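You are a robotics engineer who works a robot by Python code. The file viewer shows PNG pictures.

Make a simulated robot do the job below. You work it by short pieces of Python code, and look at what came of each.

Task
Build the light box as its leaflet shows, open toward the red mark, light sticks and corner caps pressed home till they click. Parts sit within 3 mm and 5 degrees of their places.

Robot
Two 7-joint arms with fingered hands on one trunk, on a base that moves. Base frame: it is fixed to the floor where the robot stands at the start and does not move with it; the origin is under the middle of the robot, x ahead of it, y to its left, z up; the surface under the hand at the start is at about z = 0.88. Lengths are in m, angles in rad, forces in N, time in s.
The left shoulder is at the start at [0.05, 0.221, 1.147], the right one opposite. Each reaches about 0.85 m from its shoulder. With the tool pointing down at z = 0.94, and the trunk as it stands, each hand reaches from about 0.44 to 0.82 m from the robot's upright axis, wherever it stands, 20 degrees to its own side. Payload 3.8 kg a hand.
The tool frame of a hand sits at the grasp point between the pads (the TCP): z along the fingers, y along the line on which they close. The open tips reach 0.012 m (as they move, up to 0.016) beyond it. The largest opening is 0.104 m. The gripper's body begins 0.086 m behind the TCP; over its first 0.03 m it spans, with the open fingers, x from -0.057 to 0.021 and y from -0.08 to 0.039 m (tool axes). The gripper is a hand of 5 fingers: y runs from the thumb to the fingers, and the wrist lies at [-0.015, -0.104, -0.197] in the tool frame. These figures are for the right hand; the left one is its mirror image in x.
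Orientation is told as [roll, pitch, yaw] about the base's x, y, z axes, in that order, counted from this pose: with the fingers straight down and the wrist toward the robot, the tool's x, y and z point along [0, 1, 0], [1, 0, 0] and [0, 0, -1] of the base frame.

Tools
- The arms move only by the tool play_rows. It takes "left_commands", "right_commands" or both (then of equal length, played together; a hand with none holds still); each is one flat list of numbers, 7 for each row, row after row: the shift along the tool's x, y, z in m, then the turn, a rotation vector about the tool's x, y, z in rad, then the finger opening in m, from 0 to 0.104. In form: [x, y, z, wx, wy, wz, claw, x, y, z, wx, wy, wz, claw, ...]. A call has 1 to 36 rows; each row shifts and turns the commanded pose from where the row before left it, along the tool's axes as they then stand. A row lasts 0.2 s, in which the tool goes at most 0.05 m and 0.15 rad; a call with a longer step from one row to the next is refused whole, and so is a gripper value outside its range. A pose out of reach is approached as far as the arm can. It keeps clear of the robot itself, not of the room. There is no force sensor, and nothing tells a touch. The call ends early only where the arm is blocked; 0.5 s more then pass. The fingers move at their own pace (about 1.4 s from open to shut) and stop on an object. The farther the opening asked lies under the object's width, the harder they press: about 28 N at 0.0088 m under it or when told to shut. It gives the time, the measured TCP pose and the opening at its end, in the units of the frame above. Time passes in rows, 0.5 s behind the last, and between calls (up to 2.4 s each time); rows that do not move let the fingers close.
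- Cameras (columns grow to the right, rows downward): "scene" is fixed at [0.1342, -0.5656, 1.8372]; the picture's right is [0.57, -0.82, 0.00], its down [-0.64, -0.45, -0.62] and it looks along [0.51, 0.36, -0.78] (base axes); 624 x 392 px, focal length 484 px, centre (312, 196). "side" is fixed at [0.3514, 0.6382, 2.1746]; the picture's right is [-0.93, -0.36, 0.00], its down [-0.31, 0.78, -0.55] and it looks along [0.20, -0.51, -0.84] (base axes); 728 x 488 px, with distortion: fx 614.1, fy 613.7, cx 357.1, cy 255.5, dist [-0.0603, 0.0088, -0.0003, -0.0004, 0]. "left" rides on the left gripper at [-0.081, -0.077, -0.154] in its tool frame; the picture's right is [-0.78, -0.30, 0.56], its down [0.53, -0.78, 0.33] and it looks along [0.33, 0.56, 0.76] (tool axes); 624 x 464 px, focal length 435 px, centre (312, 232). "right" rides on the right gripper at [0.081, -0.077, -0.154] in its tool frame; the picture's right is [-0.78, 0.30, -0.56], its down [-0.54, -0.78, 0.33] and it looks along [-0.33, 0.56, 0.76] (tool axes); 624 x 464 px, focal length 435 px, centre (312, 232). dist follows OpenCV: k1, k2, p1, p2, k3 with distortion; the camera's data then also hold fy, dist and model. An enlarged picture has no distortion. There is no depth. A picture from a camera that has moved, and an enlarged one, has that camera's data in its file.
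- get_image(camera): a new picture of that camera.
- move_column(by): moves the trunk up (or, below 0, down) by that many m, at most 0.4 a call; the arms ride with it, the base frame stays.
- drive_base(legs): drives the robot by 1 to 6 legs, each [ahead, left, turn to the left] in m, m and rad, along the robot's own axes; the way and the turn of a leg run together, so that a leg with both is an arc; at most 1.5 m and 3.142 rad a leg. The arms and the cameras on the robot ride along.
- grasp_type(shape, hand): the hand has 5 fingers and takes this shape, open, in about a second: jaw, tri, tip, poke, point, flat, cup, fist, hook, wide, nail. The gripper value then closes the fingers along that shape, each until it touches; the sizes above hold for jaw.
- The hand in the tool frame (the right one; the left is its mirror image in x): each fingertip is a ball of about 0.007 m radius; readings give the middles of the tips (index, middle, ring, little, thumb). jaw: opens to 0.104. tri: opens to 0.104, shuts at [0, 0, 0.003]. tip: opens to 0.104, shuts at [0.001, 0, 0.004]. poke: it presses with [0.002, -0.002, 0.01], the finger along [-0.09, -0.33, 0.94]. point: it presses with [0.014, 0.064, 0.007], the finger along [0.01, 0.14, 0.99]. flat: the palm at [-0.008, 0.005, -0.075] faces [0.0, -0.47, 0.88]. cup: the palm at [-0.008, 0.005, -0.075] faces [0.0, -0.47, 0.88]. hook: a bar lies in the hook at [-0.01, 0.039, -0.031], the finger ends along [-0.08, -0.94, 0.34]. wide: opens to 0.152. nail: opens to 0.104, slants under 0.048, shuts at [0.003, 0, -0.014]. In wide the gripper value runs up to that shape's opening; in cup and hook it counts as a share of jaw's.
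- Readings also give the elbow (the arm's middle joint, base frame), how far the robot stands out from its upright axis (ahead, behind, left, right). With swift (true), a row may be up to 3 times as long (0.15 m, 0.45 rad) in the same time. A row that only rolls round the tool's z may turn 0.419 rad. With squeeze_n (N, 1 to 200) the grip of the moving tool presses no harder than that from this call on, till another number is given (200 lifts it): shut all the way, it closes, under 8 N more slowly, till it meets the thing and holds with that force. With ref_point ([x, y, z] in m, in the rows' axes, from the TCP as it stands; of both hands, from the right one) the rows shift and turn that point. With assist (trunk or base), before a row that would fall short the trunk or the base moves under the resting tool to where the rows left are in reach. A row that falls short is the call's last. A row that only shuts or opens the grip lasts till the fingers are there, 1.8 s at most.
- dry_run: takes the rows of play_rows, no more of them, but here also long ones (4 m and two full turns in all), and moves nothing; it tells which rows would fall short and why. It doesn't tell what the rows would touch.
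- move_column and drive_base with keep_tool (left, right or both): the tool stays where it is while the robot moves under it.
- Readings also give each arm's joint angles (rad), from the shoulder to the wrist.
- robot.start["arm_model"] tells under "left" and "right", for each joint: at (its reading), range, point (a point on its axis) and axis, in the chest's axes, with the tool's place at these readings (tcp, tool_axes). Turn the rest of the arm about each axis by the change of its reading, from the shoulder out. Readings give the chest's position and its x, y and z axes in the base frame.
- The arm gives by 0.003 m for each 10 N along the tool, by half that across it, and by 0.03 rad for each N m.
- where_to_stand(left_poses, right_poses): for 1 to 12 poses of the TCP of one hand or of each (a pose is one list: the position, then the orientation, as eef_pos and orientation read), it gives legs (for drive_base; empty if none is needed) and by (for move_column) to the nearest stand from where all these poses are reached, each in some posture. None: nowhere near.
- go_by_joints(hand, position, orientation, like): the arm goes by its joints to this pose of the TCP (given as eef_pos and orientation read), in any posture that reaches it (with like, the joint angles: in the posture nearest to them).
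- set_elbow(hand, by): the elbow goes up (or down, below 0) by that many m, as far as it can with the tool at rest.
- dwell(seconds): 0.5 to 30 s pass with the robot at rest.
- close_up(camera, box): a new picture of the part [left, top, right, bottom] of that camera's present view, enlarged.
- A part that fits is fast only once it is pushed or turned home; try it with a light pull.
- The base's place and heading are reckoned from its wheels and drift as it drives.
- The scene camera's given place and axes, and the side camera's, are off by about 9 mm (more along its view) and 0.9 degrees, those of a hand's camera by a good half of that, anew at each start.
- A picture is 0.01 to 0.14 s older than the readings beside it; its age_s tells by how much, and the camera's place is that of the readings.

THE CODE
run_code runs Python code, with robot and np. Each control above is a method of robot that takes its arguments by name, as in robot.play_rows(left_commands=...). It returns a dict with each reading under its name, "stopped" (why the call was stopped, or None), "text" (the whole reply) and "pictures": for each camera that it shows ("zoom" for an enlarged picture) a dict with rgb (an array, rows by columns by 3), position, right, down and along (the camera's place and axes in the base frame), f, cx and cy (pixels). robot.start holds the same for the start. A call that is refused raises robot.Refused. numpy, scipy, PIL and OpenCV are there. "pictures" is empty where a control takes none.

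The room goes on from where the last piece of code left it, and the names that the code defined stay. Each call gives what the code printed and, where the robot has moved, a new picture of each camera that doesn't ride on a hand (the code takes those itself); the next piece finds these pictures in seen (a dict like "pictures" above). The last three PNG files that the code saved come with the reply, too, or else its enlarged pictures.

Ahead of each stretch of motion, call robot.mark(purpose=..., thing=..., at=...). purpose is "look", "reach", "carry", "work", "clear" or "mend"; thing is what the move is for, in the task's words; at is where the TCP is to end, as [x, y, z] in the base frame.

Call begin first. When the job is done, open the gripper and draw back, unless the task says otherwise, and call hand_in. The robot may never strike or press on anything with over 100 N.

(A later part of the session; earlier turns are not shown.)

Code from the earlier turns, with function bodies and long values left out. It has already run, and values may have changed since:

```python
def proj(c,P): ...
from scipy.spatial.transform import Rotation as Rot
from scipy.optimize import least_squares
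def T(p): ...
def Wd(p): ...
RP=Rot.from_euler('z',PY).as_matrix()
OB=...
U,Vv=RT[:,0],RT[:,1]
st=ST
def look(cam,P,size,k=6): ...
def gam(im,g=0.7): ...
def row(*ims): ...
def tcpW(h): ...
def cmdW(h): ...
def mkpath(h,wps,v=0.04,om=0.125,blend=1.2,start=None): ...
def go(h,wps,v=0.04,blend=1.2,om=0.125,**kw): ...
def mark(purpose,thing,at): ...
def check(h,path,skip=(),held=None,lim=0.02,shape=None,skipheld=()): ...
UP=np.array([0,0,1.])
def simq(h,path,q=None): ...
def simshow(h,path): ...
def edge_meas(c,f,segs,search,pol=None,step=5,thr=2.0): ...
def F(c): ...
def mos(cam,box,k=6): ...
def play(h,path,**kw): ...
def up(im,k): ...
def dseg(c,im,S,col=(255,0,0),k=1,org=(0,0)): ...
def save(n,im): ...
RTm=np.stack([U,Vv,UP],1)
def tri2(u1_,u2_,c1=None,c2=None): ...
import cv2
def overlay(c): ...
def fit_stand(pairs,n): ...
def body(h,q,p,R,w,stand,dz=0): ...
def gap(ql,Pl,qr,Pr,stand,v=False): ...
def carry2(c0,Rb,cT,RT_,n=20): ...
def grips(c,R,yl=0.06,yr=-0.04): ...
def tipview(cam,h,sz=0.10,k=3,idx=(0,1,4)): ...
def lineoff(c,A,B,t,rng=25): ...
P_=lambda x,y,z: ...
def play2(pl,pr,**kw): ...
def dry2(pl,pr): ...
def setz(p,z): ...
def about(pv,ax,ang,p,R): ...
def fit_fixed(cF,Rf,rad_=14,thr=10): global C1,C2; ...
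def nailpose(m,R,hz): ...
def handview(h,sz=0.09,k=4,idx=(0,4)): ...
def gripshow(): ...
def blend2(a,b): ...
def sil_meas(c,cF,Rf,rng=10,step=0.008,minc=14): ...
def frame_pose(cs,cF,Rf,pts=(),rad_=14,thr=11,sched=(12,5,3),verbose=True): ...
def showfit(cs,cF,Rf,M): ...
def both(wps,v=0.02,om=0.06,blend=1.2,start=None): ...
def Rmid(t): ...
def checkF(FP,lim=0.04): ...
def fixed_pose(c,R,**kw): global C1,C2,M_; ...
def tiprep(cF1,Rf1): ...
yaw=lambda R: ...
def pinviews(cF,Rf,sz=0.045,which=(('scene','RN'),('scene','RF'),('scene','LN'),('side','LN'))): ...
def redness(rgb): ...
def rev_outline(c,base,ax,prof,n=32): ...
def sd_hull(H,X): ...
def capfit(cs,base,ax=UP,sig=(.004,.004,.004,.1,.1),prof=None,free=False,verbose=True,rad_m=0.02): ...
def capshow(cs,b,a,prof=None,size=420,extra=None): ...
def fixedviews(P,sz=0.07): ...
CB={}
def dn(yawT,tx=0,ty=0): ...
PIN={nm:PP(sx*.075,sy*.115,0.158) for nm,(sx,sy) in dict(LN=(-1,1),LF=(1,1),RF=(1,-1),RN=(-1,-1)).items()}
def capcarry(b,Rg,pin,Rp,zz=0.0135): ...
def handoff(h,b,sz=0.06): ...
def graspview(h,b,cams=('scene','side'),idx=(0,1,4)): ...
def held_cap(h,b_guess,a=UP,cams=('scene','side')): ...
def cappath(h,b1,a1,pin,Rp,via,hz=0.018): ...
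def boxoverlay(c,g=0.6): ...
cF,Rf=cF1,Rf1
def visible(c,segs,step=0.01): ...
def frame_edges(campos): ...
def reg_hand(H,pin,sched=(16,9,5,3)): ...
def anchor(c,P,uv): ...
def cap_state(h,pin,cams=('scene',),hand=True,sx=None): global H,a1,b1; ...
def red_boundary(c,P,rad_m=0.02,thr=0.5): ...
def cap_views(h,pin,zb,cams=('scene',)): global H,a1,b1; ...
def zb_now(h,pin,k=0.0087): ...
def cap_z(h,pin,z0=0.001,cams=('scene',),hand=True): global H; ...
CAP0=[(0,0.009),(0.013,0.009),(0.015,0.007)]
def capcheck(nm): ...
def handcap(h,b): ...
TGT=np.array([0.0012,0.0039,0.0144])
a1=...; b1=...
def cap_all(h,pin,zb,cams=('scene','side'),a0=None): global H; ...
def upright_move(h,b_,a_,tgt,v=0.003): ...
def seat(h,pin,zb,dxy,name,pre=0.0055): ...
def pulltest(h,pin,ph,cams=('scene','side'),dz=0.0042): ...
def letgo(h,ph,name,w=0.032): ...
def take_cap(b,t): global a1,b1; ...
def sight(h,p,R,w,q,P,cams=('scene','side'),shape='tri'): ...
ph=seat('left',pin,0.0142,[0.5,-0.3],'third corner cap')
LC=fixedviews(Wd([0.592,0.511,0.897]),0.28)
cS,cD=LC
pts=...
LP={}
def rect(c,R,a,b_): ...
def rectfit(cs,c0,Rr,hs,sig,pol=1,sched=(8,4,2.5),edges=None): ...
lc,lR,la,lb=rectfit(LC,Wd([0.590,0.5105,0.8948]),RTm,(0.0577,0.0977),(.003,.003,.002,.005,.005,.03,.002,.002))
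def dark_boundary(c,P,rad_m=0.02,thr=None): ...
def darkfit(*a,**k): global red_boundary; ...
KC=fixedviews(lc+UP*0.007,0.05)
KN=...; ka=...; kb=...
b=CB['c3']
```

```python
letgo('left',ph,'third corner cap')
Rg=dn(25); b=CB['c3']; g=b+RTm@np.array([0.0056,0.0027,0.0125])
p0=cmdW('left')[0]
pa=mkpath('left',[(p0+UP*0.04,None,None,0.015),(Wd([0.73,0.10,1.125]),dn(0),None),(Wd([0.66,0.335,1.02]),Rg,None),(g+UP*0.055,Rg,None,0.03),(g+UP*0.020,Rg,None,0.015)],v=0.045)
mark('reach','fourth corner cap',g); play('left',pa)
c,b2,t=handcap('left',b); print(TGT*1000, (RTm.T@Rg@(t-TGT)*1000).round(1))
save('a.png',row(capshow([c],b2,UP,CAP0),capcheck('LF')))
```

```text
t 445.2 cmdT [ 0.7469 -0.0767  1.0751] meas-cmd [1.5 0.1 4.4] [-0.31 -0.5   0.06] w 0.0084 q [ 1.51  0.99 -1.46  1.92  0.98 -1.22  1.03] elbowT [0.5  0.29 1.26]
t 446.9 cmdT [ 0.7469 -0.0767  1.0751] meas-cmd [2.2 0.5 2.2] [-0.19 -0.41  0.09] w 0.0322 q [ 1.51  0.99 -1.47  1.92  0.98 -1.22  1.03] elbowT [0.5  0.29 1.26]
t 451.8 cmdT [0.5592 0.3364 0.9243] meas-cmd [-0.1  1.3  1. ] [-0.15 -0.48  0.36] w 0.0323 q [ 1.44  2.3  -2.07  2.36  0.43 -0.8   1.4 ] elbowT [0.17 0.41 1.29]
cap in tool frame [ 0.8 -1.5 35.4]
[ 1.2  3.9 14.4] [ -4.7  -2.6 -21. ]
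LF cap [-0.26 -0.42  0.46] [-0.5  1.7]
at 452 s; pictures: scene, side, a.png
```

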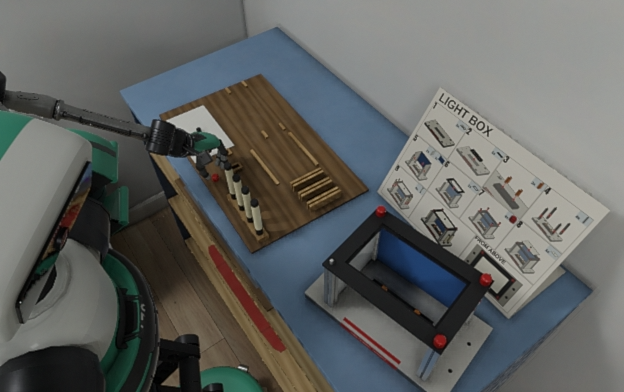

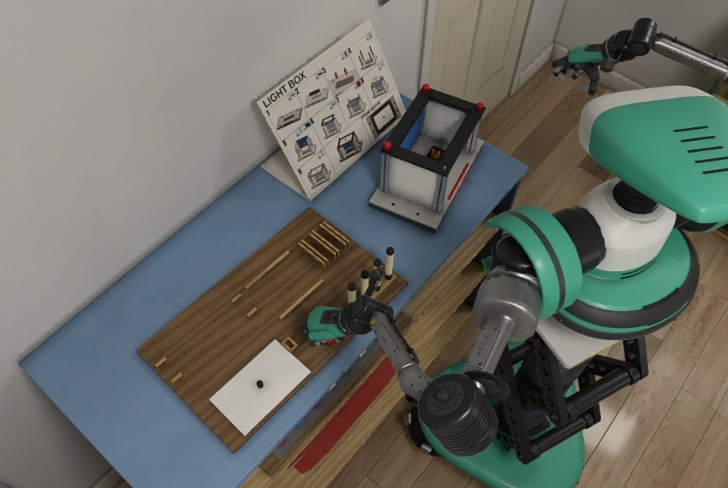

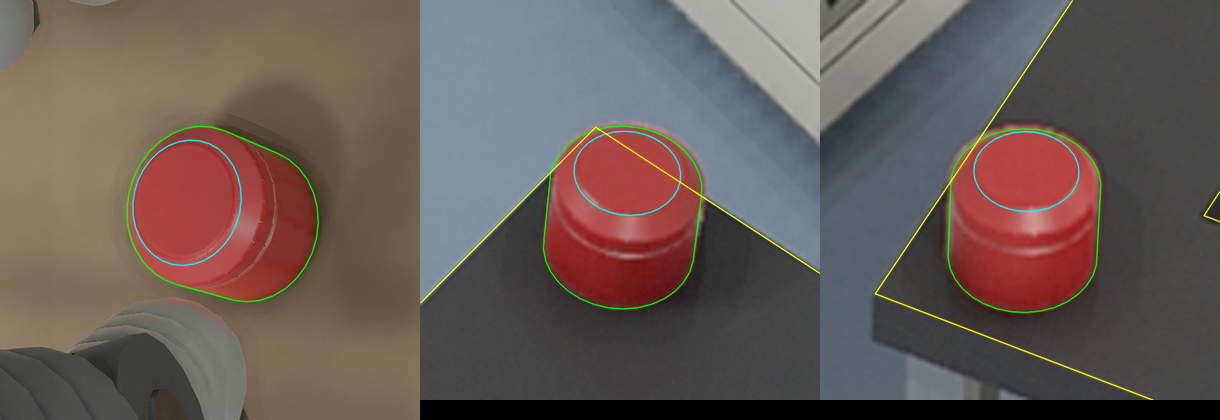

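```python
print(T(CB['c2']))
print(take_cap(b,t))
```

```text
[0.5537 0.3717 0.8919]
t 453.2 cmdT [0.5544 0.3338 0.9029] meas-cmd [-0.7 -0.3  0.2] [-0.19 -0.41  0.36] w 0.0323 q [ 1.48  2.27 -2.16  2.34  0.34 -0.79  1.45] elbowT [0.17 0.42 1.27]
cap in tool frame [ 1.8  4.8 13.7]
left to do [0.6 1.  0.7]
t 454.9 cmdT [0.5544 0.3338 0.9029] meas-cmd [-0.8 -0.3  0.3] [-0.17 -0.41  0.35] w 0.0075 q [ 1.48  2.27 -2.16  2.34  0.34 -0.79  1.45] elbowT [0.17 0.42 1.27]
cap fit move [-4.72  0.69 -0.47] tilt [-0.2 -2.3] sd [0.51 0.66 0.9  3.81 3.32] 
[0.5488 0.3329 0.8914]
[[-0.0088, 0.0083, 0.0046], [0.0076, 0.009, 0.0043], [0.0254, -0.0069, -0.0601], [0.0361, -0.0072, -0.0661], [-0.0005, -0.0156, 0.0032]]
True
at 455 s; pictures: scene, side, a.png
```

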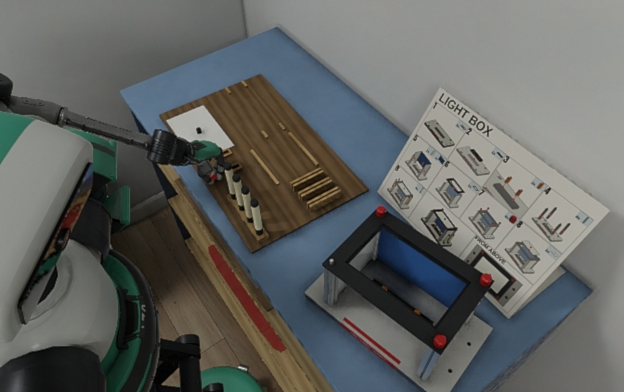

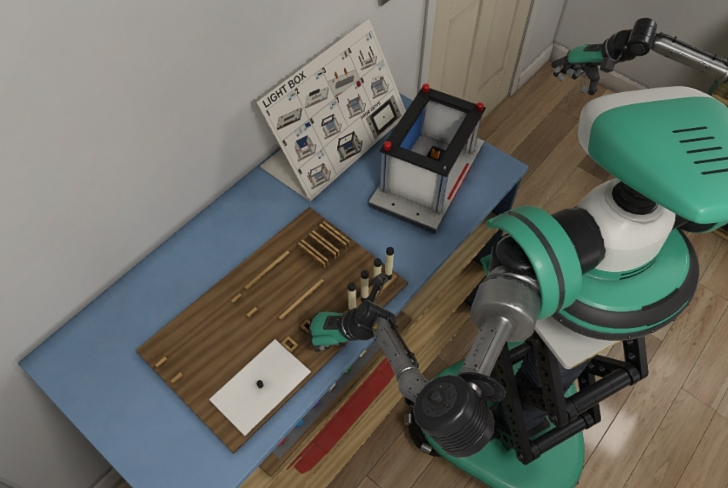

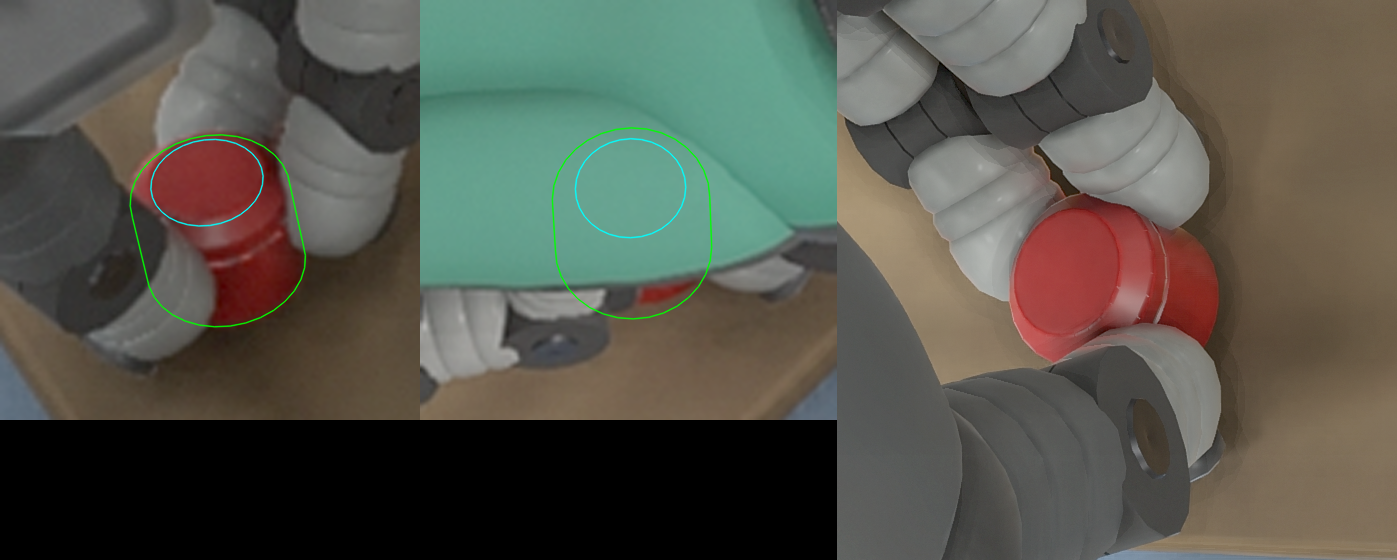

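```python
c3box=OB.pop('c3',None)
pin=PIN['LN']
for yw in (0,-20,-35,-50):
    pa,bl,al=cappath('left',b1,a1,pin,dn(yw),[([0.68,0.32,1.02],0.1),([0.70,0.10,1.115],0.5)],hz=0.017)
    print('yaw',yw, (bl*1000).round(1), al.round(3))
    check('left',pa,held=None); simshow('left',pa); o=simq('left',pa); print(sight('left',pa[-1][0],pa[-1][1],0.018,o[-1][0],pin+UP*0.02))
```

```text
yaw 0 [ 1.6 -5.4 11.5] [-0.04  -0.005 -0.999]
22 rows; near: {'tray': (1.6, 0), 'table': (8.2, 0), 'PLN': (5.5, 21), 'frN': (17.5, 21), 'frL': (17.5, 21)}
sim: err 0.0 arm near {} end q [ 1.6   0.75 -1.51  2.22  0.97 -1.76  1.75] margins [1.34 0.27 0.41 0.14 1.84 0.22 1.25] elbow end [0.557 0.221 1.275]
{'scene': -11.4, 'side': -29.4}
yaw -20 [ 1.6 -5.4 11.5] [-0.04  -0.005 -0.999]
22 rows; near: {'tray': (1.6, 0), 'table': (8.2, 0), 'PLN': (5.5, 21), 'frN': (17.5, 21), 'frL': (17.5, 21)}
sim: err 0.0 arm near {} end q [ 1.58  0.88 -1.49  2.28  0.96 -1.52  1.4 ] margins [1.36 0.27 0.41 0.14 1.81 0.46 1.56] elbow end [0.543 0.257 1.271]
{'scene': 3.1, 'side': -31.7}
yaw -35 [ 1.6 -5.4 11.5] [-0.04  -0.005 -0.999]
22 rows; near: {'tray': (1.6, 0), 'table': (8.2, 0), 'PLN': (5.5, 21), 'frN': (17.5, 21), 'frL': (17.5, 21)}
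sim: err 0.0 arm near {} end q [ 1.56  0.96 -1.46  2.29  1.02 -1.33  1.11] margins [1.38 0.27 0.41 0.14 1.76 0.64 1.56] elbow end [0.532 0.279 1.268]
{'scene': 4.6, 'side': -24.6}
yaw -50 [ 1.6 -5.4 11.5] [-0.04  -0.005 -0.999]
22 rows; near: {'tray': (1.6, 0), 'table': (8.2, 0), 'PLN': (5.5, 21), 'frN': (17.5, 21), 'frL': (17.5, 21)}
sim: err 0.0 arm near {} end q [ 1.54  1.03 -1.44  2.26  1.15 -1.17  0.78] margins [1.4  0.27 0.41 0.14 1.66 0.78 1.56] elbow end [0.522 0.295 1.266]
{'scene': 6.1, 'side': -10.3}
at 455 s; pictures: none, as the robot has not moved
```

```python
pa,bl,al=cappath('left',b1+RTm@np.array([0.002,-0.001,0.0]),a1,pin,dn(-25),[([0.68,0.32,1.02],0.1),([0.69,0.10,1.115],0.5)],hz=0.017)
pa=[(p+RP@np.array([-0.002,0.002,0])*min(1,i/15),R,w) for i,(p,R,w) in enumerate(pa)]
check('left',pa); simshow('left',pa)
mark('carry','fourth corner cap',pa[-1][0]); play('left',pa)
o=cap_all('left',pin,0.018,a0=cmdW('left')[1]@al)
```

```text
22 rows; near: {'tray': (1.6, 0), 'table': (8.2, 0), 'PLN': (5.5, 21), 'frN': (17.5, 21), 'frL': (17.5, 21)}
sim: err 0.0 arm near {} end q [ 1.57  0.92 -1.47  2.3   0.98 -1.46  1.31] margins [1.37 0.27 0.41 0.14 1.79 0.52 1.56] elbow end [0.538 0.268 1.269]
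t 459.6 cmdT [ 0.6027 -0.1171  1.0947] meas-cmd [1.  0.1 1.1] [-0.29 -0.22  0.43] w 0.008 q [ 1.59  0.93 -1.49  2.31  0.98 -1.46  1.32] elbowT [0.52 0.28 1.27]
fit [ 2.76 -0.31 -2.32] [ 0.09 -0.57 -0.19] sd [0.37 2.98 0.27 0.1  0.07 0.06] [(605, 0.24)]
scene [ 1.07  0.45 18.03] tilt [-4.6 -3.8]
side [ 1.23 -2.71 18.  ] tilt [-1.7 -1.1]
left [ 1.75  0.79 18.02] tilt [0.1 1.1]
joint [-0.77 -0.45 21.14] tilt [4.  2.7]
at 460 s; pictures: scene, side, a.png
```

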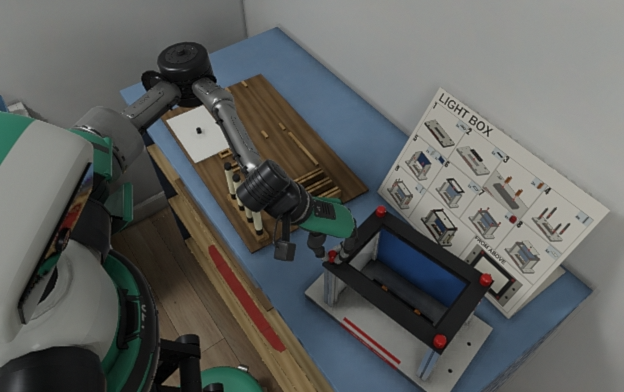

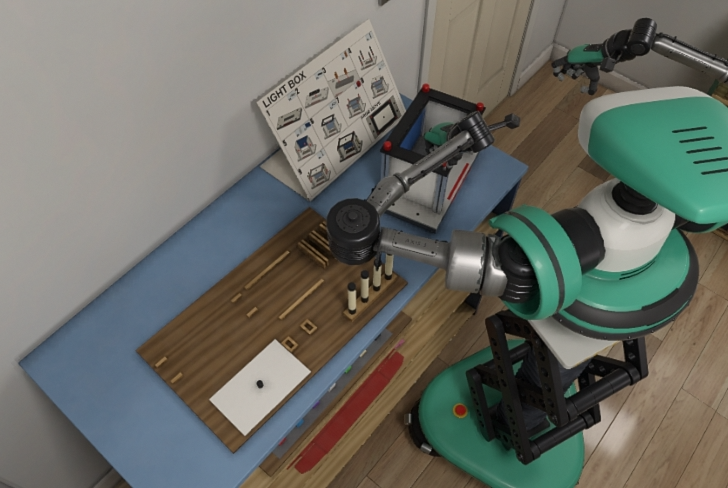

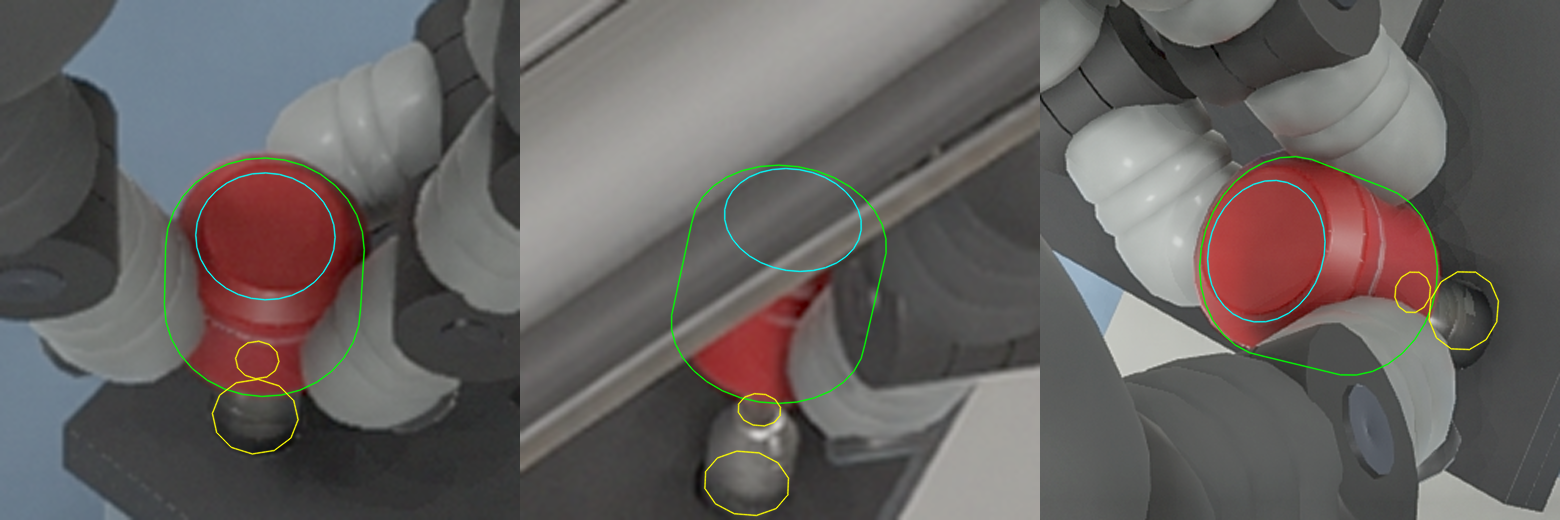

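```python
p,R=cmdW('left'); go('left',[(p+RP@np.array([0.3,0.3,-6.5])/1000,None,None,0.003)],blend=0.6)
o=cap_all('left',pin,0.014)
```

```text
t 460.9 cmdT [ 0.6029 -0.1167  1.0882] meas-cmd [-0.6  1.3  1.6] [-0.29 -0.24  0.4 ] w 0.0065 q [ 1.57  0.93 -1.5   2.32  0.96 -1.45  1.33] elbowT [0.52 0.28 1.27]
fit [ 2.08 -0.23 -2.04] [ 0.06 -0.55 -0.25] sd [0.37 2.98 0.25 0.09 0.07 0.06] [(613, 0.25)]
scene [-0.95 -1.32 14.01] tilt [-2.2  2. ]
side [-0.18 -0.45 14.  ] tilt [0.4 0.2]
left [-0.74  0.97 14.01] tilt [-0.5  2.5]
joint [-1.24 -0.3  14.29] tilt [4.2 3.8]
at 461 s; pictures: scene, side, a.png
```

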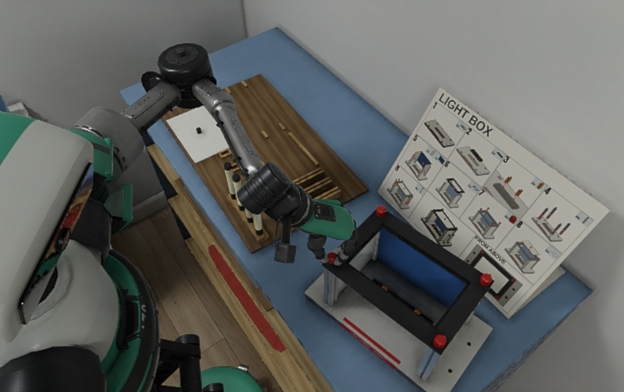

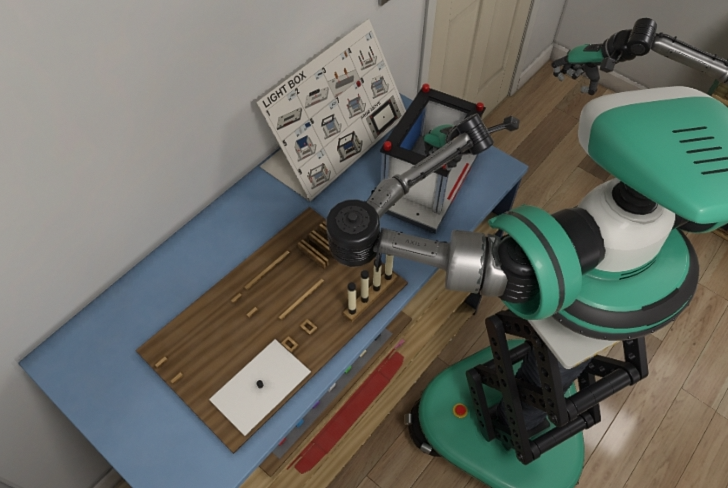

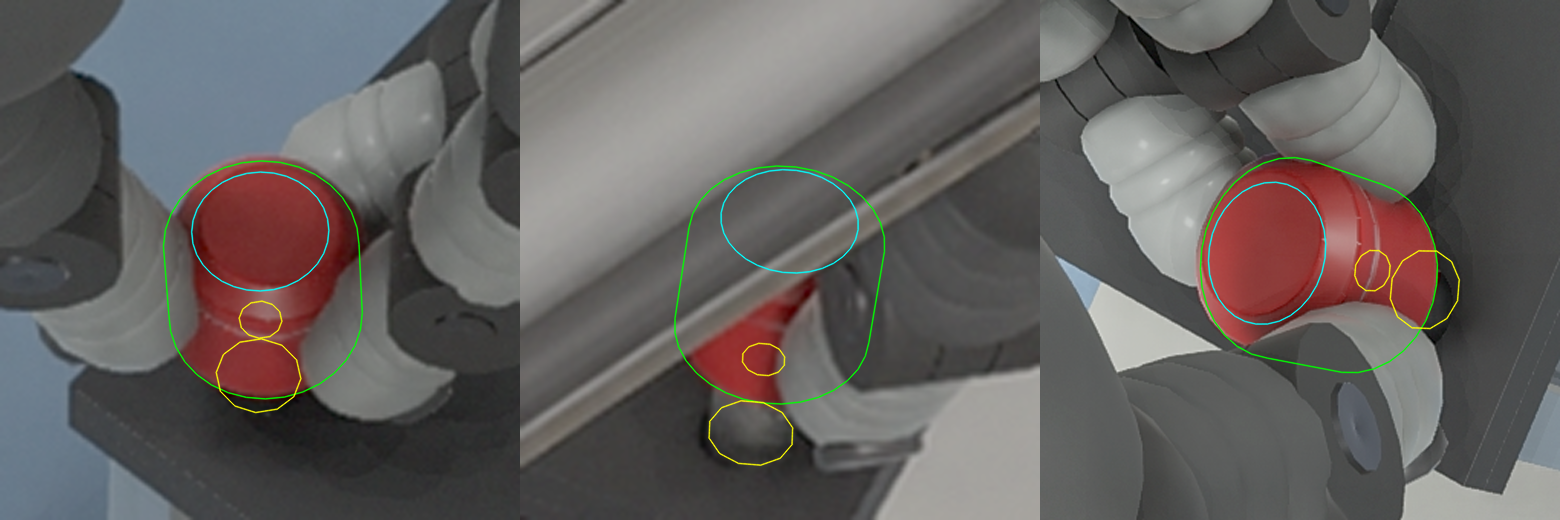

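```python
ph=seat('left',pin,0.0137,[0.6,0.8],'fourth corner cap')
print(st['left_fingertips'])
cap_z('left',pin,cams=('scene','side'))
```

```text
t 462.2 cmdT [ 0.6032 -0.1158  1.0795] meas-cmd [ 0.2 -0.5  1.5] [-0.25 -0.19  0.39] w 0.0065 q [ 1.56  0.94 -1.51  2.32  0.94 -1.44  1.33] elbowT [0.52 0.28 1.26]
t 463.5 cmdT [ 0.6032 -0.1158  1.069 ] meas-cmd [ 0.9 -1.1  6.6] [-0.65 -0.46  0.45] w 0.0064 q [ 1.54  0.94 -1.52  2.32  0.91 -1.43  1.34] elbowT [0.51 0.28 1.26]
load mm 4.967470281613817
[[-0.0086, 0.0063, 0.0046], [0.0082, 0.0085, 0.0041], [0.0243, -0.0046, -0.0653], [0.0371, -0.0063, -0.0706], [0.0011, -0.0149, 0.0033]]
fit [ 3.18 -0.36 -1.63] [ 0.21 -0.34 -0.26] sd [0.38 2.98 0.25 0.09 0.06 0.06] [(587, 0.23)]
scene [ 0.08 -0.01  0.61] tilt [-0.6  0.1]
Traceback (most recent call last):
  File "code292", line 3, in <module>
    cap_z('left',pin,cams=('scene','side'))
    ~~~~~^^^^^^^^^^^^^^^^^^^^^^^^^^^^^^^^^^
  File "code258", line 10, in cap_z
    b_,a_,_=capfit([c],pin+UP*z0,UP,sig=(.00005,.00005,.004,.03,.03),rad_m=0.02,verbose=False)
            ~~~~~~^^^^^^^^^^^^^^^^^^^^^^^^^^^^^^^^^^^^^^^^^^^^^^^^^^^^^^^^^^^^^^^^^^^^^^^^^^^^
  File "code244", line 33, in capfit
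    so=least_squares(res,x,x_scale=sig,diff_step=None); x=so.x
  File "code244", line 32, in res
    return np.r_[np.concatenate(r),x/sig]
                 ~~~~~~~~~~~~~~^^^
ValueError: need at least one array to concatenate
at 463 s; pictures: scene, side, 2738_zoom.png, 2739_zoom.png, 2740_zoom.png
```

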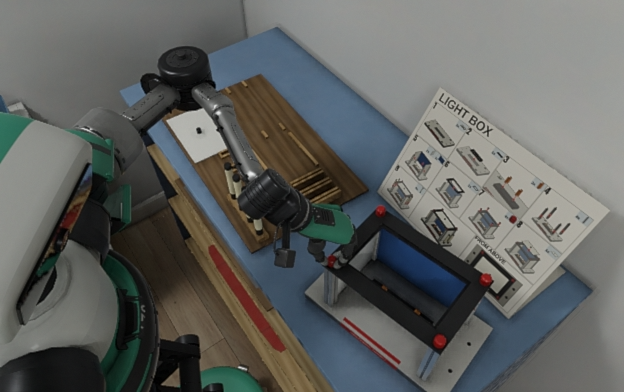

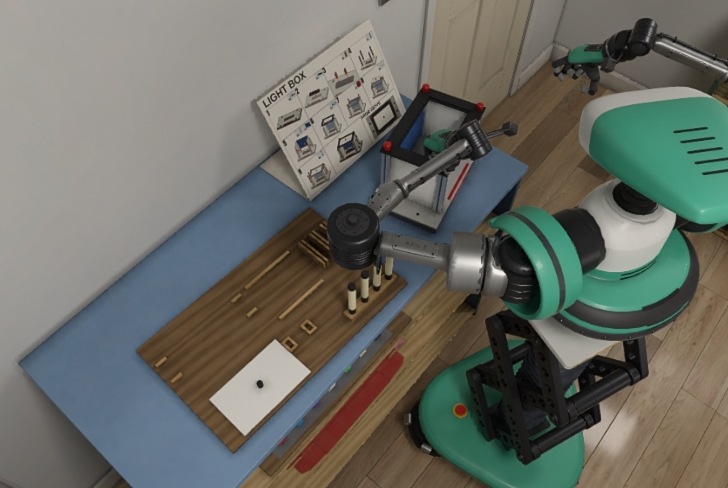

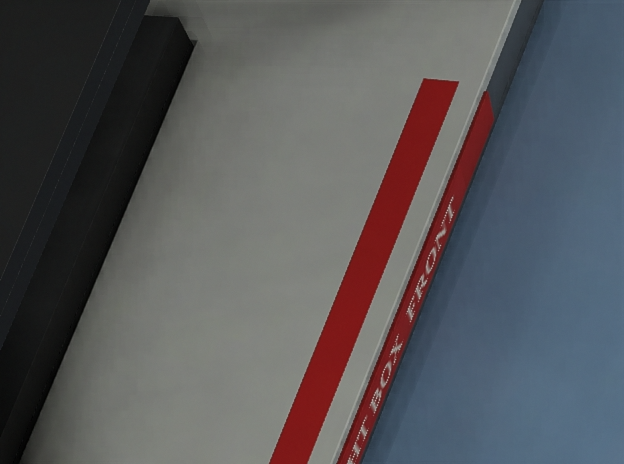

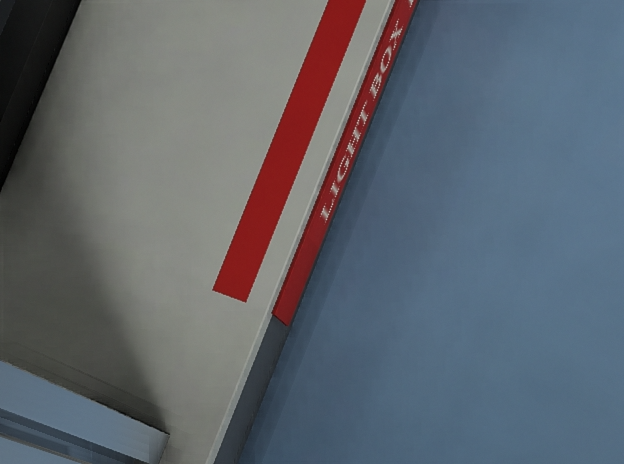

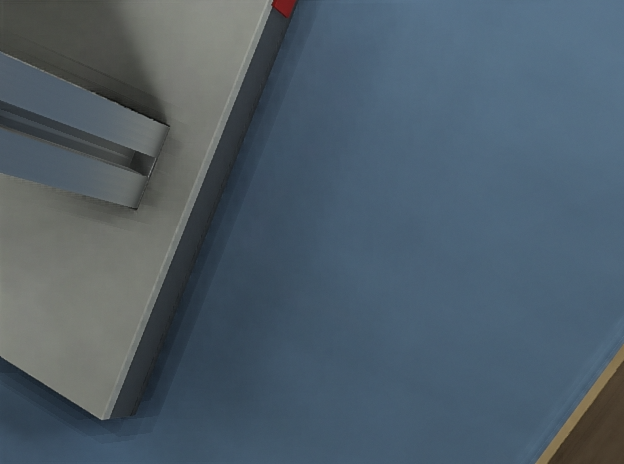

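```python
cap_z('left',pin)
import shutil
pulltest('left',pin,ph,cams=('scene',),dz=0.0036)
```

```text
fit [ 3.19 -0.36 -1.65] [ 0.2  -0.34 -0.26] sd [0.38 2.98 0.25 0.09 0.06 0.06] [(587, 0.23)]
scene [ 0.07 -0.    0.61] tilt [-0.6  0. ]
left [-0.21 -0.22  2.2 ] tilt [1.5 2.3]
t 464.6 cmdT [ 0.6032 -0.1158  1.0781] meas-cmd [ 0.3 -0.3 -0.8] [-0.29 -0.23  0.4 ] w 0.0067 q [ 1.54  0.94 -1.51  2.32  0.92 -1.44  1.33] elbowT [0.51 0.28 1.26]
scene cap z 1.3
at 465 s; pictures: scene, side, a.png, b.png
```

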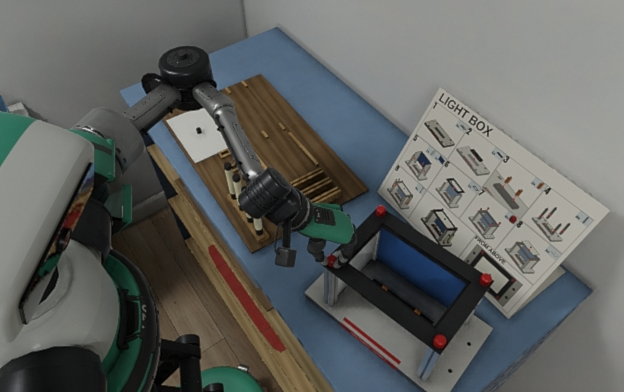

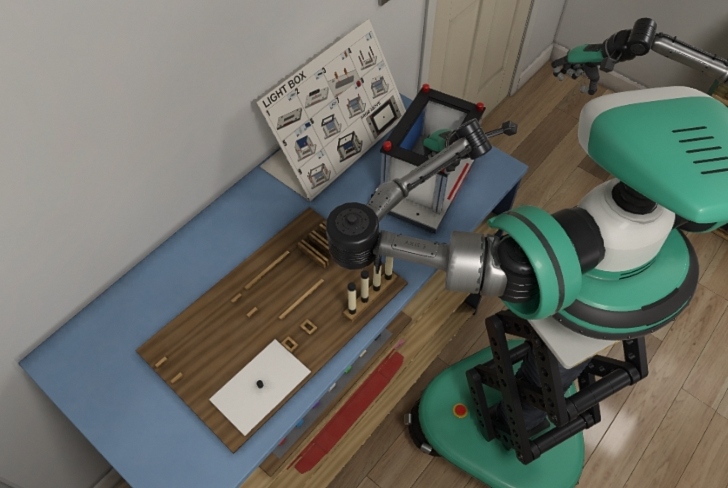

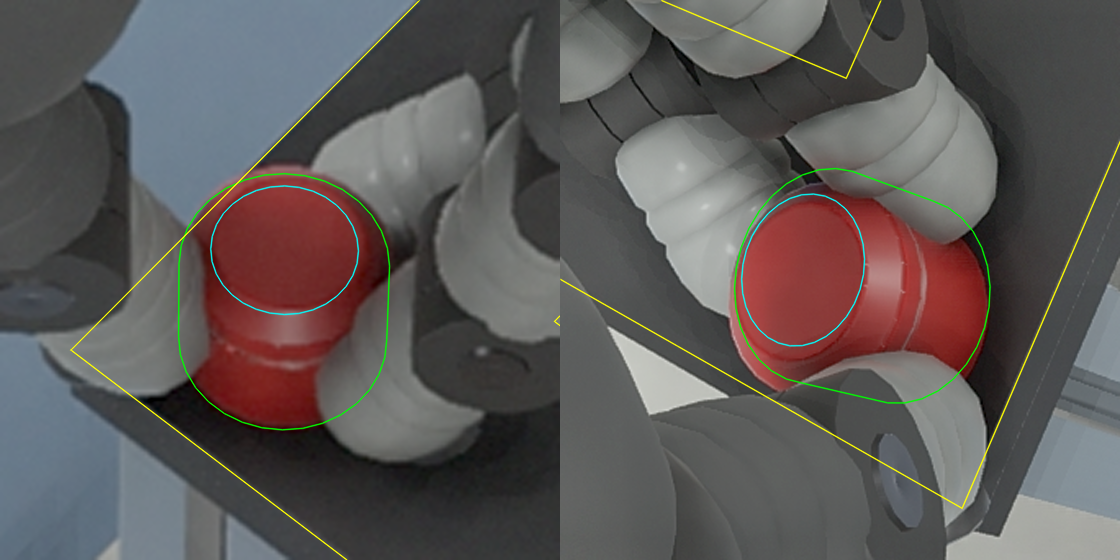

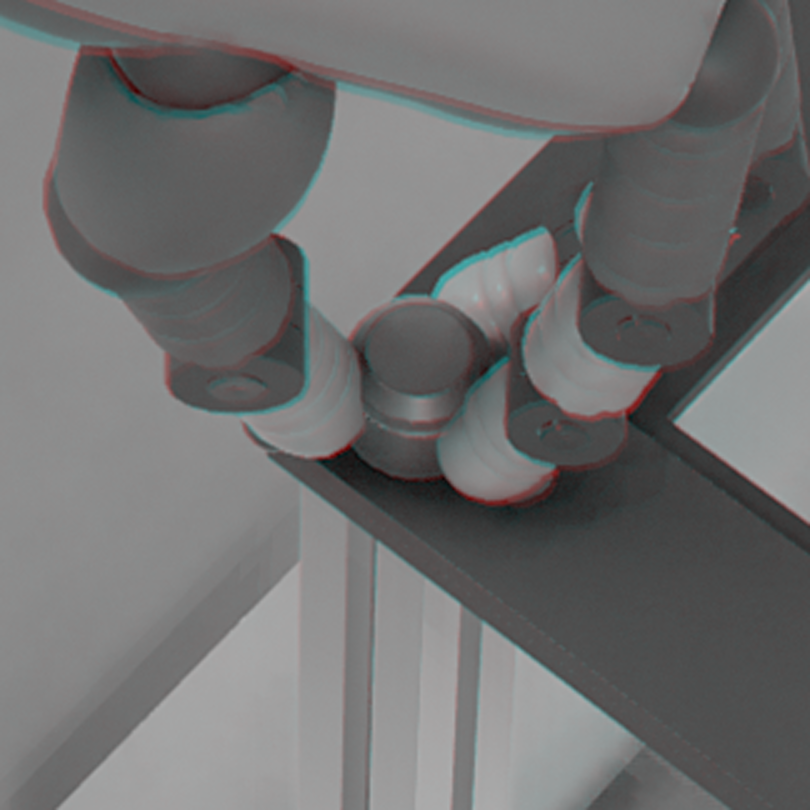

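```python
OB['capLN']=(PIN['LN']+OB['capRF'][0]-PIN['RF'],OB['capRF'][1],OB['capRF'][2])
pyaw=np.degrees(np.arctan2((RTm.T@Rf)[1,0],(RTm.T@Rf)[0,0])); lyaw=np.degrees(np.arctan2((RTm.T@lR)[1,0],(RTm.T@lR)[0,0])); print(pyaw,lyaw,T(cF))
R_=cmdW('left')[1]; p0=ph-UP*0.002
for yw in (-30,-20,-10,0,10):
    Rg=dn(yw); g=kb+UP*0.0115; Rp=dn(yw+pyaw-lyaw); pe=cF+UP*0.0115
    pa=mkpath('left',[(p0+UP*0.04,None,None,0.015),(Wd([0.68,0.10,1.125]),dn(-15),None),(Wd([0.64,0.45,1.03]),Rg,None),(g+UP*0.055,Rg,None,0.03),(g,Rg,None,0.015)],v=0.045,start=(p0,R_,0.032))
    pb=mkpath('left',[(g+UP*0.04,None,None,0.015),(Wd([0.68,0.44,1.10]),Rg,None),(Wd([0.72,0.1,1.15]),dn(yw+8),None),(pe+UP*0.06,Rp,None),(pe,Rp,None,0.015)],v=0.04,start=(g,Rg,0.006))
    print('yaw',yw); check('left',pa); simshow('left',pa); simshow('left',pa+pb); o=simq('left',pa+pb)
    q1=o[len(pa)-1][0]; q2=o[-1][0]
    print(' knob sight',sight('left',g,Rg,0.03,q1,kb+UP*0.007))
    print(' corners',[sight('left',pe,Rp,0.006,q2,cF+Rf@np.array([sx*.058,sy*.098,0])) for sx,sy in((-1,1),(1,1),(1,-1),(-1,-1))])
```

```text
15.204479399711083 -0.03494421779176768 [ 0.704  -0.2074  1.066 ]
yaw -30
26 rows; near: {'frN': (-3.3, 0), 'frL': (-3.3, 0), 'PLN': (0.7, 0), 'capLN': (1.6, 0), 'pL': (7.3, 0), 'knob': (6.2, 24), 'lid': (0.5, 25), 'tray': (4.7, 25), 'table': (11.2, 25)}
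sim: err 0.0001 arm near {} end q [ 1.9   2.17 -2.13  1.32  2.14 -0.93 -1.28] margins [1.07 0.36 0.44 0.14 0.72 0.54 1.67] elbow end [0.24  0.42  1.216]
sim: err 0.0001 arm near {} end q [ 1.51  0.54 -1.46  1.74  0.88 -1.46  1.3 ] margins [1.07 0.36 0.44 0.14 0.72 0.47 1.67] elbow end [0.569 0.16  1.252]
 knob sight {'scene': 14.2, 'side': -20.7}
 corners [{'scene': 16.3, 'side': 4.0}, {'scene': -13.6, 'side': -14.4}, {'scene': 69.5, 'side': -13.2}, {'scene': 60.0, 'side': -12.3}]
yaw -20
26 rows; near: {'frN': (-3.3, 0), 'frL': (-3.3, 0), 'PLN': (0.7, 0), 'capLN': (1.6, 0), 'pL': (7.3, 0), 'knob': (7.1, 24), 'lid': (0.5, 25), 'tray': (4.7, 25), 'table': (11.2, 25)}
sim: err 0.0 arm near {} end q [ 1.88  2.23 -2.11  1.42  2.03 -0.82 -1.06] margins [1.09 0.31 0.46 0.14 0.83 0.54 1.67] elbow end [0.223 0.417 1.216]
sim: err 0.0 arm near {} end q [ 1.49  0.48 -1.43  1.7   0.84 -1.59  1.44] margins [1.09 0.31 0.46 0.14 0.83 0.34 1.56] elbow end [0.57  0.143 1.246]
 knob sight {'scene': 15.7, 'side': -39.4}
 corners [{'scene': 2.3, 'side': -1.8}, {'scene': -22.8, 'side': -9.2}, {'scene': 52.5, 'side': -13.2}, {'scene': 44.8, 'side': -15.4}]
yaw -10
26 rows; near: {'frN': (-3.3, 0), 'frL': (-3.3, 0), 'PLN': (0.7, 0), 'capLN': (1.6, 0), 'pL': (7.3, 0), 'knob': (7.9, 24), 'lid': (0.5, 25), 'tray': (4.7, 25), 'table': (11.2, 25)}
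sim: err 0.0 arm near {} end q [ 1.83  2.27 -2.09  1.52  1.91 -0.7  -0.8 ] margins [1.13 0.27 0.47 0.14 0.95 0.54 1.67] elbow end [0.21  0.415 1.221]
sim: err 0.0 arm near {} end q [ 1.48  0.41 -1.42  1.65  0.81 -1.71  1.58] margins [1.13 0.27 0.47 0.14 0.95 0.22 1.42] elbow end [0.569 0.124 1.242]
 knob sight {'scene': 16.2, 'side': -32.1}
 corners [{'scene': -6.9, 'side': -6.1}, {'scene': -32.7, 'side': -5.9}, {'scene': 32.7, 'side': -12.4}, {'scene': 36.0, 'side': -19.9}]
yaw 0
26 rows; near: {'frN': (-3.3, 0), 'frL': (-3.3, 0), 'PLN': (0.7, 0), 'capLN': (1.6, 0), 'pL': (7.3, 0), 'knob': (8.5, 24), 'lid': (0.5, 25), 'tray': (4.7, 25), 'table': (11.2, 25)}
sim: err 0.0 arm near {} end q [ 1.76  2.28 -2.09  1.6   1.76 -0.57 -0.48] margins [1.21 0.25 0.48 0.14 1.11 0.54 1.67] elbow end [0.203 0.415 1.232]
sim: err 0.0 arm near {} end q [ 1.48  0.35 -1.41  1.58  0.81 -1.82  1.71] margins [1.21 0.25 0.48 0.14 1.11 0.11 1.29] elbow end [0.568 0.106 1.241]
 knob sight {'scene': 14.7, 'side': -21.1}
 corners [{'scene': -6.1, 'side': -10.4}, {'scene': -28.4, 'side': -3.4}, {'scene': 13.0, 'side': -14.7}, {'scene': 36.5, 'side': -23.6}]
yaw 10
26 rows; near: {'frN': (-3.3, 0), 'frL': (-3.3, 0), 'PLN': (0.7, 0), 'capLN': (1.6, 0), 'pL': (7.3, 0), 'knob': (8.1, 24), 'lid': (0.5, 25), 'tray': (4.7, 25), 'table': (11.2, 25)}
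sim: err 0.0 arm near {} end q [ 1.65  2.27 -2.07  1.68  1.53 -0.47 -0.07] margins [1.31 0.24 0.5  0.14 1.32 0.54 1.67] elbow end [0.204 0.418 1.251]
sim: err 0.0 arm near {} end q [ 1.49  0.29 -1.42  1.5   0.83 -1.9   1.85] margins [1.31 0.24 0.5  0.14 1.32 0.02 1.16] elbow end [0.566 0.087 1.243]
 knob sight {'scene': 13.2, 'side': -15.2}
 corners [{'scene': 4.7, 'side': -13.9}, {'scene': -15.3, 'side': -1.5}, {'scene': -5.9, 'side': -12.3}, {'scene': 45.9, 'side': -25.1}]
at 465 s; pictures: none, as the robot has not moved
```

```python
c,b2,tcl=handcap('left',PIN['LN'])
letgo('left',ph,'fourth corner cap')
Rg=dn(-30); g=kb+UP*0.0115+U*0.003
p0=cmdW('left')[0]
pa=mkpath('left',[(p0+UP*0.04,None,None,0.015),(Wd([0.68,0.10,1.125]),dn(-15),None),(Wd([0.64,0.45,1.03]),Rg,0.028),(g+UP*0.055,Rg,None,0.03),(g+UP*0.020,Rg,None,0.015)],v=0.045)
check('left',pa[3:]); simshow('left',pa)
mark('reach','lid',g); play('left',pa)
def handknob(h,b):
    c=look(h,b+UP*0.007,0.07,5); b2,a2,_=darkfit([c],b,sig=(.006,.006,.004,.001,.001),prof=KN,rad_m=0.016,verbose=False); p,R=tcpW(h)
    t=R.T@(b2-p); print('knob in tool frame',(t*1000).round(1)); return c,b2,t
c,b2,t=handknob('left',kb)
save('a.png',row(capshow([c],b2,UP,KN),capcheck('LN')))
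for n in ('LF','RF','RN'): capcheck(n)
```

```text
cap in tool frame [ 1.7 -0.6 11.7]
t 465.5 cmdT [ 0.6032 -0.1158  1.0725] meas-cmd [1.2 0.  3.6] [-0.54 -0.45  0.43] w 0.0067 q [ 1.54  0.94 -1.51  2.32  0.91 -1.43  1.34] elbowT [0.51 0.28 1.26]
t 468.0 cmdT [ 0.6032 -0.1158  1.0725] meas-cmd [2.2 0.1 2.1] [-0.45 -0.44  0.47] w 0.032 q [ 1.54  0.94 -1.51  2.32  0.91 -1.44  1.34] elbowT [0.51 0.28 1.26]
22 rows; near: {'knob': (9.3, 21)}
sim: err 0.0 arm near {} end q [ 1.85  2.17 -2.06  1.36  2.13 -0.96 -1.24] margins [1.11 0.38 0.51 0.15 0.73 0.53 1.68] elbow end [0.237 0.422 1.224]
t 473.6 cmdT [0.5931 0.5108 0.927 ] meas-cmd [-2.9 -0.   0.1] [-0.19 -0.15  0.32] w 0.0288 q [ 1.87  2.19 -2.05  1.36  2.11 -0.97 -1.23] elbowT [0.21 0.42 1.22]
knob in tool frame [-0.2 -3.8 20.8]
LN cap [-0.01  0.02  0.49] [1.  0.7]
LF cap [ 0.04 -0.14  0.48] [-1.5  2. ]
RF cap [-0.19 -0.3   0.58] [1.4 1.1]
RN cap [-0.28  0.06  0.52] [3.  1.2]
at 474 s; pictures: scene, side, a.png
```

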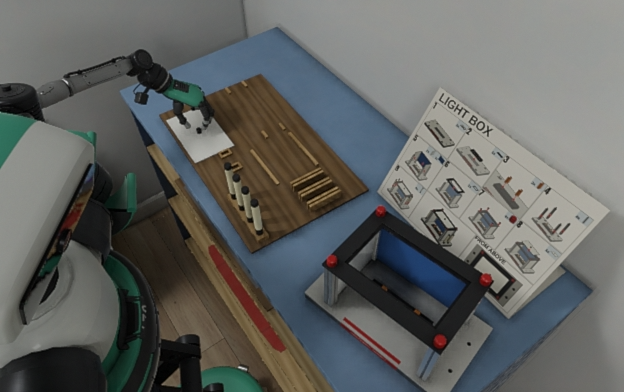

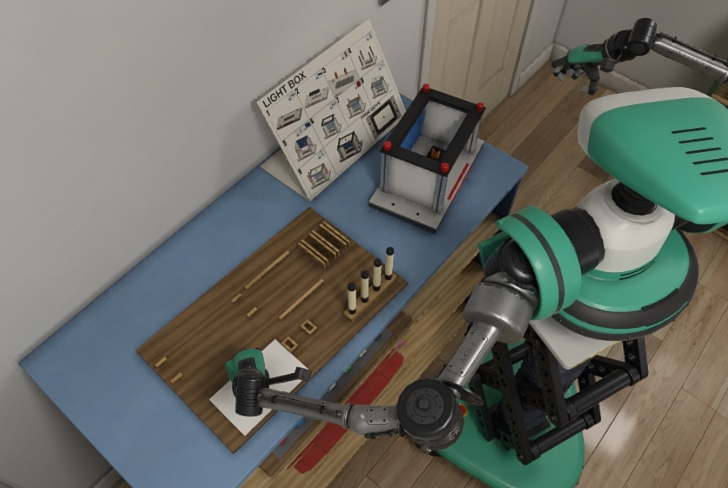

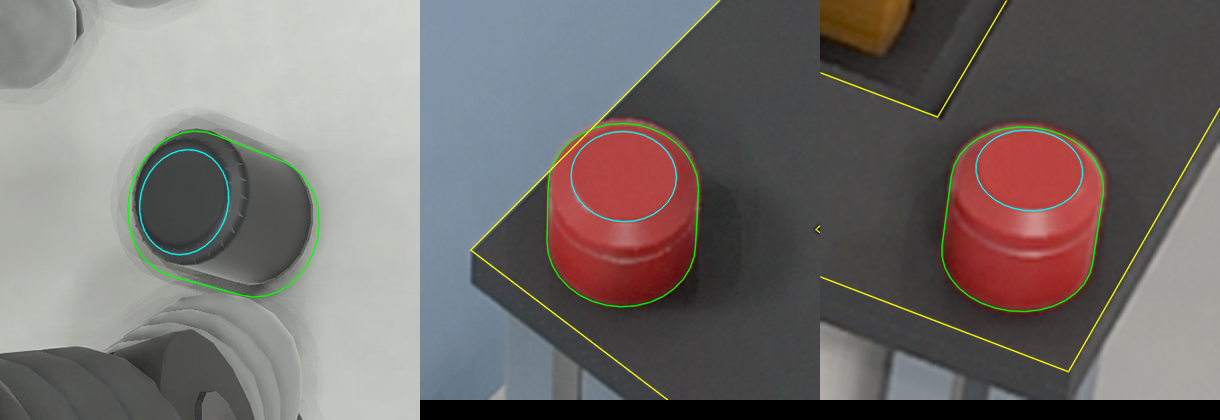

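```python
def dark_boundary(c,P,rad_m=0.02,thr=None):
    f=F(c); u=proj(f,P)[0]; z=(P-f['position'])@f['along']; rp=rad_m*f['f']/z; s=f['f']/z/1000
    g=cv2.GaussianBlur(c['rgb'].astype(np.float32).mean(2),(0,0),0.6); yy,xx=np.mgrid[:g.shape[0],:g.shape[1]]; ins=(xx-u[0])**2+(yy-u[1])**2<=rp**2
    t=c.get('thr') or thr or (0.55*np.percentile(g[ins],5)+0.45*np.percentile(g[ins],70)*0.8)
    m=((g<t)&ins).astype(np.uint8); k=max(3,int(1.2*s)|1); m=cv2.morphologyEx(m,cv2.MORPH_OPEN,cv2.getStructuringElement(cv2.MORPH_ELLIPSE,(k,k)))
    cs,_=cv2.findContours(m,cv2.RETR_EXTERNAL,cv2.CHAIN_APPROX_NONE); cs=[a for a in cs if cv2.contourArea(a)>25*s*s]
    if not cs: return np.zeros((0,2)),s
    a=max(cs,key=lambda a:cv2.pointPolygonTest(a,(float(u[0]),float(u[1])),True))
    return a[:,0].astype(float),s
X,s=dark_boundary(c,kb+UP*0.007,0.016); im=c['rgb'].copy()
for x,y in X.astype(int): im[y,x]=(255,0,0)
c2,b2,t=handknob('left',kb)
kb2,_,pr=darkfit([c2],kb,sig=(.006,.006,.0002,.001,.001),prof=KN,rad_m=0.016,free=True)
save('a.png',row(im,capshow([c2],b2,UP,KN),capshow([c2],kb2,UP,pr))); p,R=tcpW('left'); print(R.T@(kb2-p)*1000, R.T@(kb-p)*1000)
```

```text
knob in tool frame [ 0.5 -3.1 22.1]
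cap fit move [6.67 1.16 0.  ] tilt [ 0. -0.] sd [0.28 0.1  0.2  0.06 0.06] [[0.0, 0.0076], [0.0128, 0.0076], [0.0138, 0.005]]
[ 5.1131  1.131  31.5424] [-0.8199 -2.1304 31.5375]
at 474 s; pictures: a.png
```

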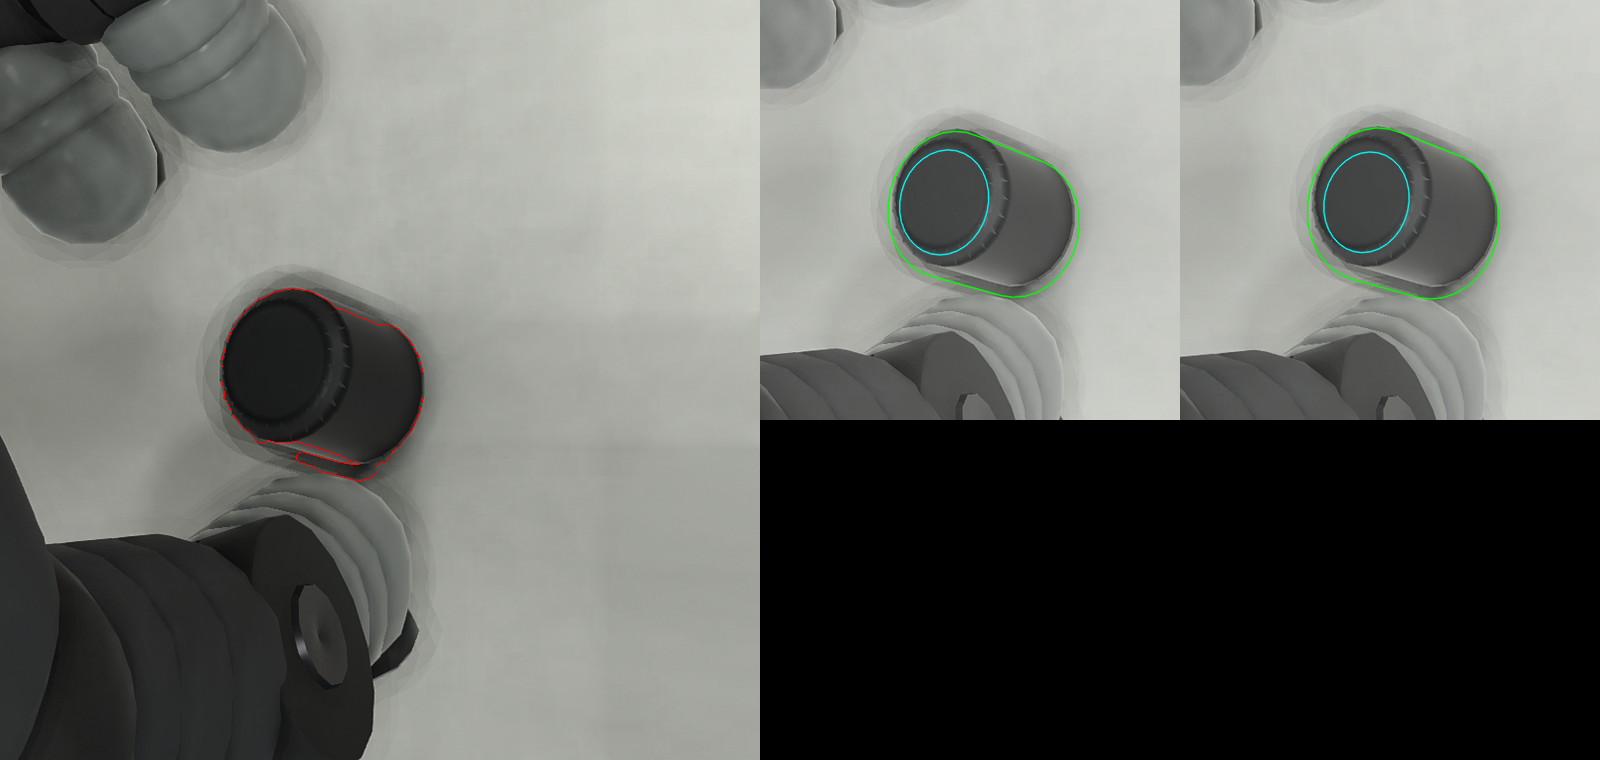

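```python
H=mos('left',[0,0,624,464],2)
im=dseg(H,gam(H['rgb'],0.8).copy(),visible(H,rect(lc,lR,0.0577,0.0977)))
save('a.png',im)
save('b.png',tipview('scene','left',0.08,6,(0,1,4)) if False else up(look('scene',kb+UP*0.015,0.08)['rgb'],3))
```

```text
at 474 s; pictures: a.png, b.png
```

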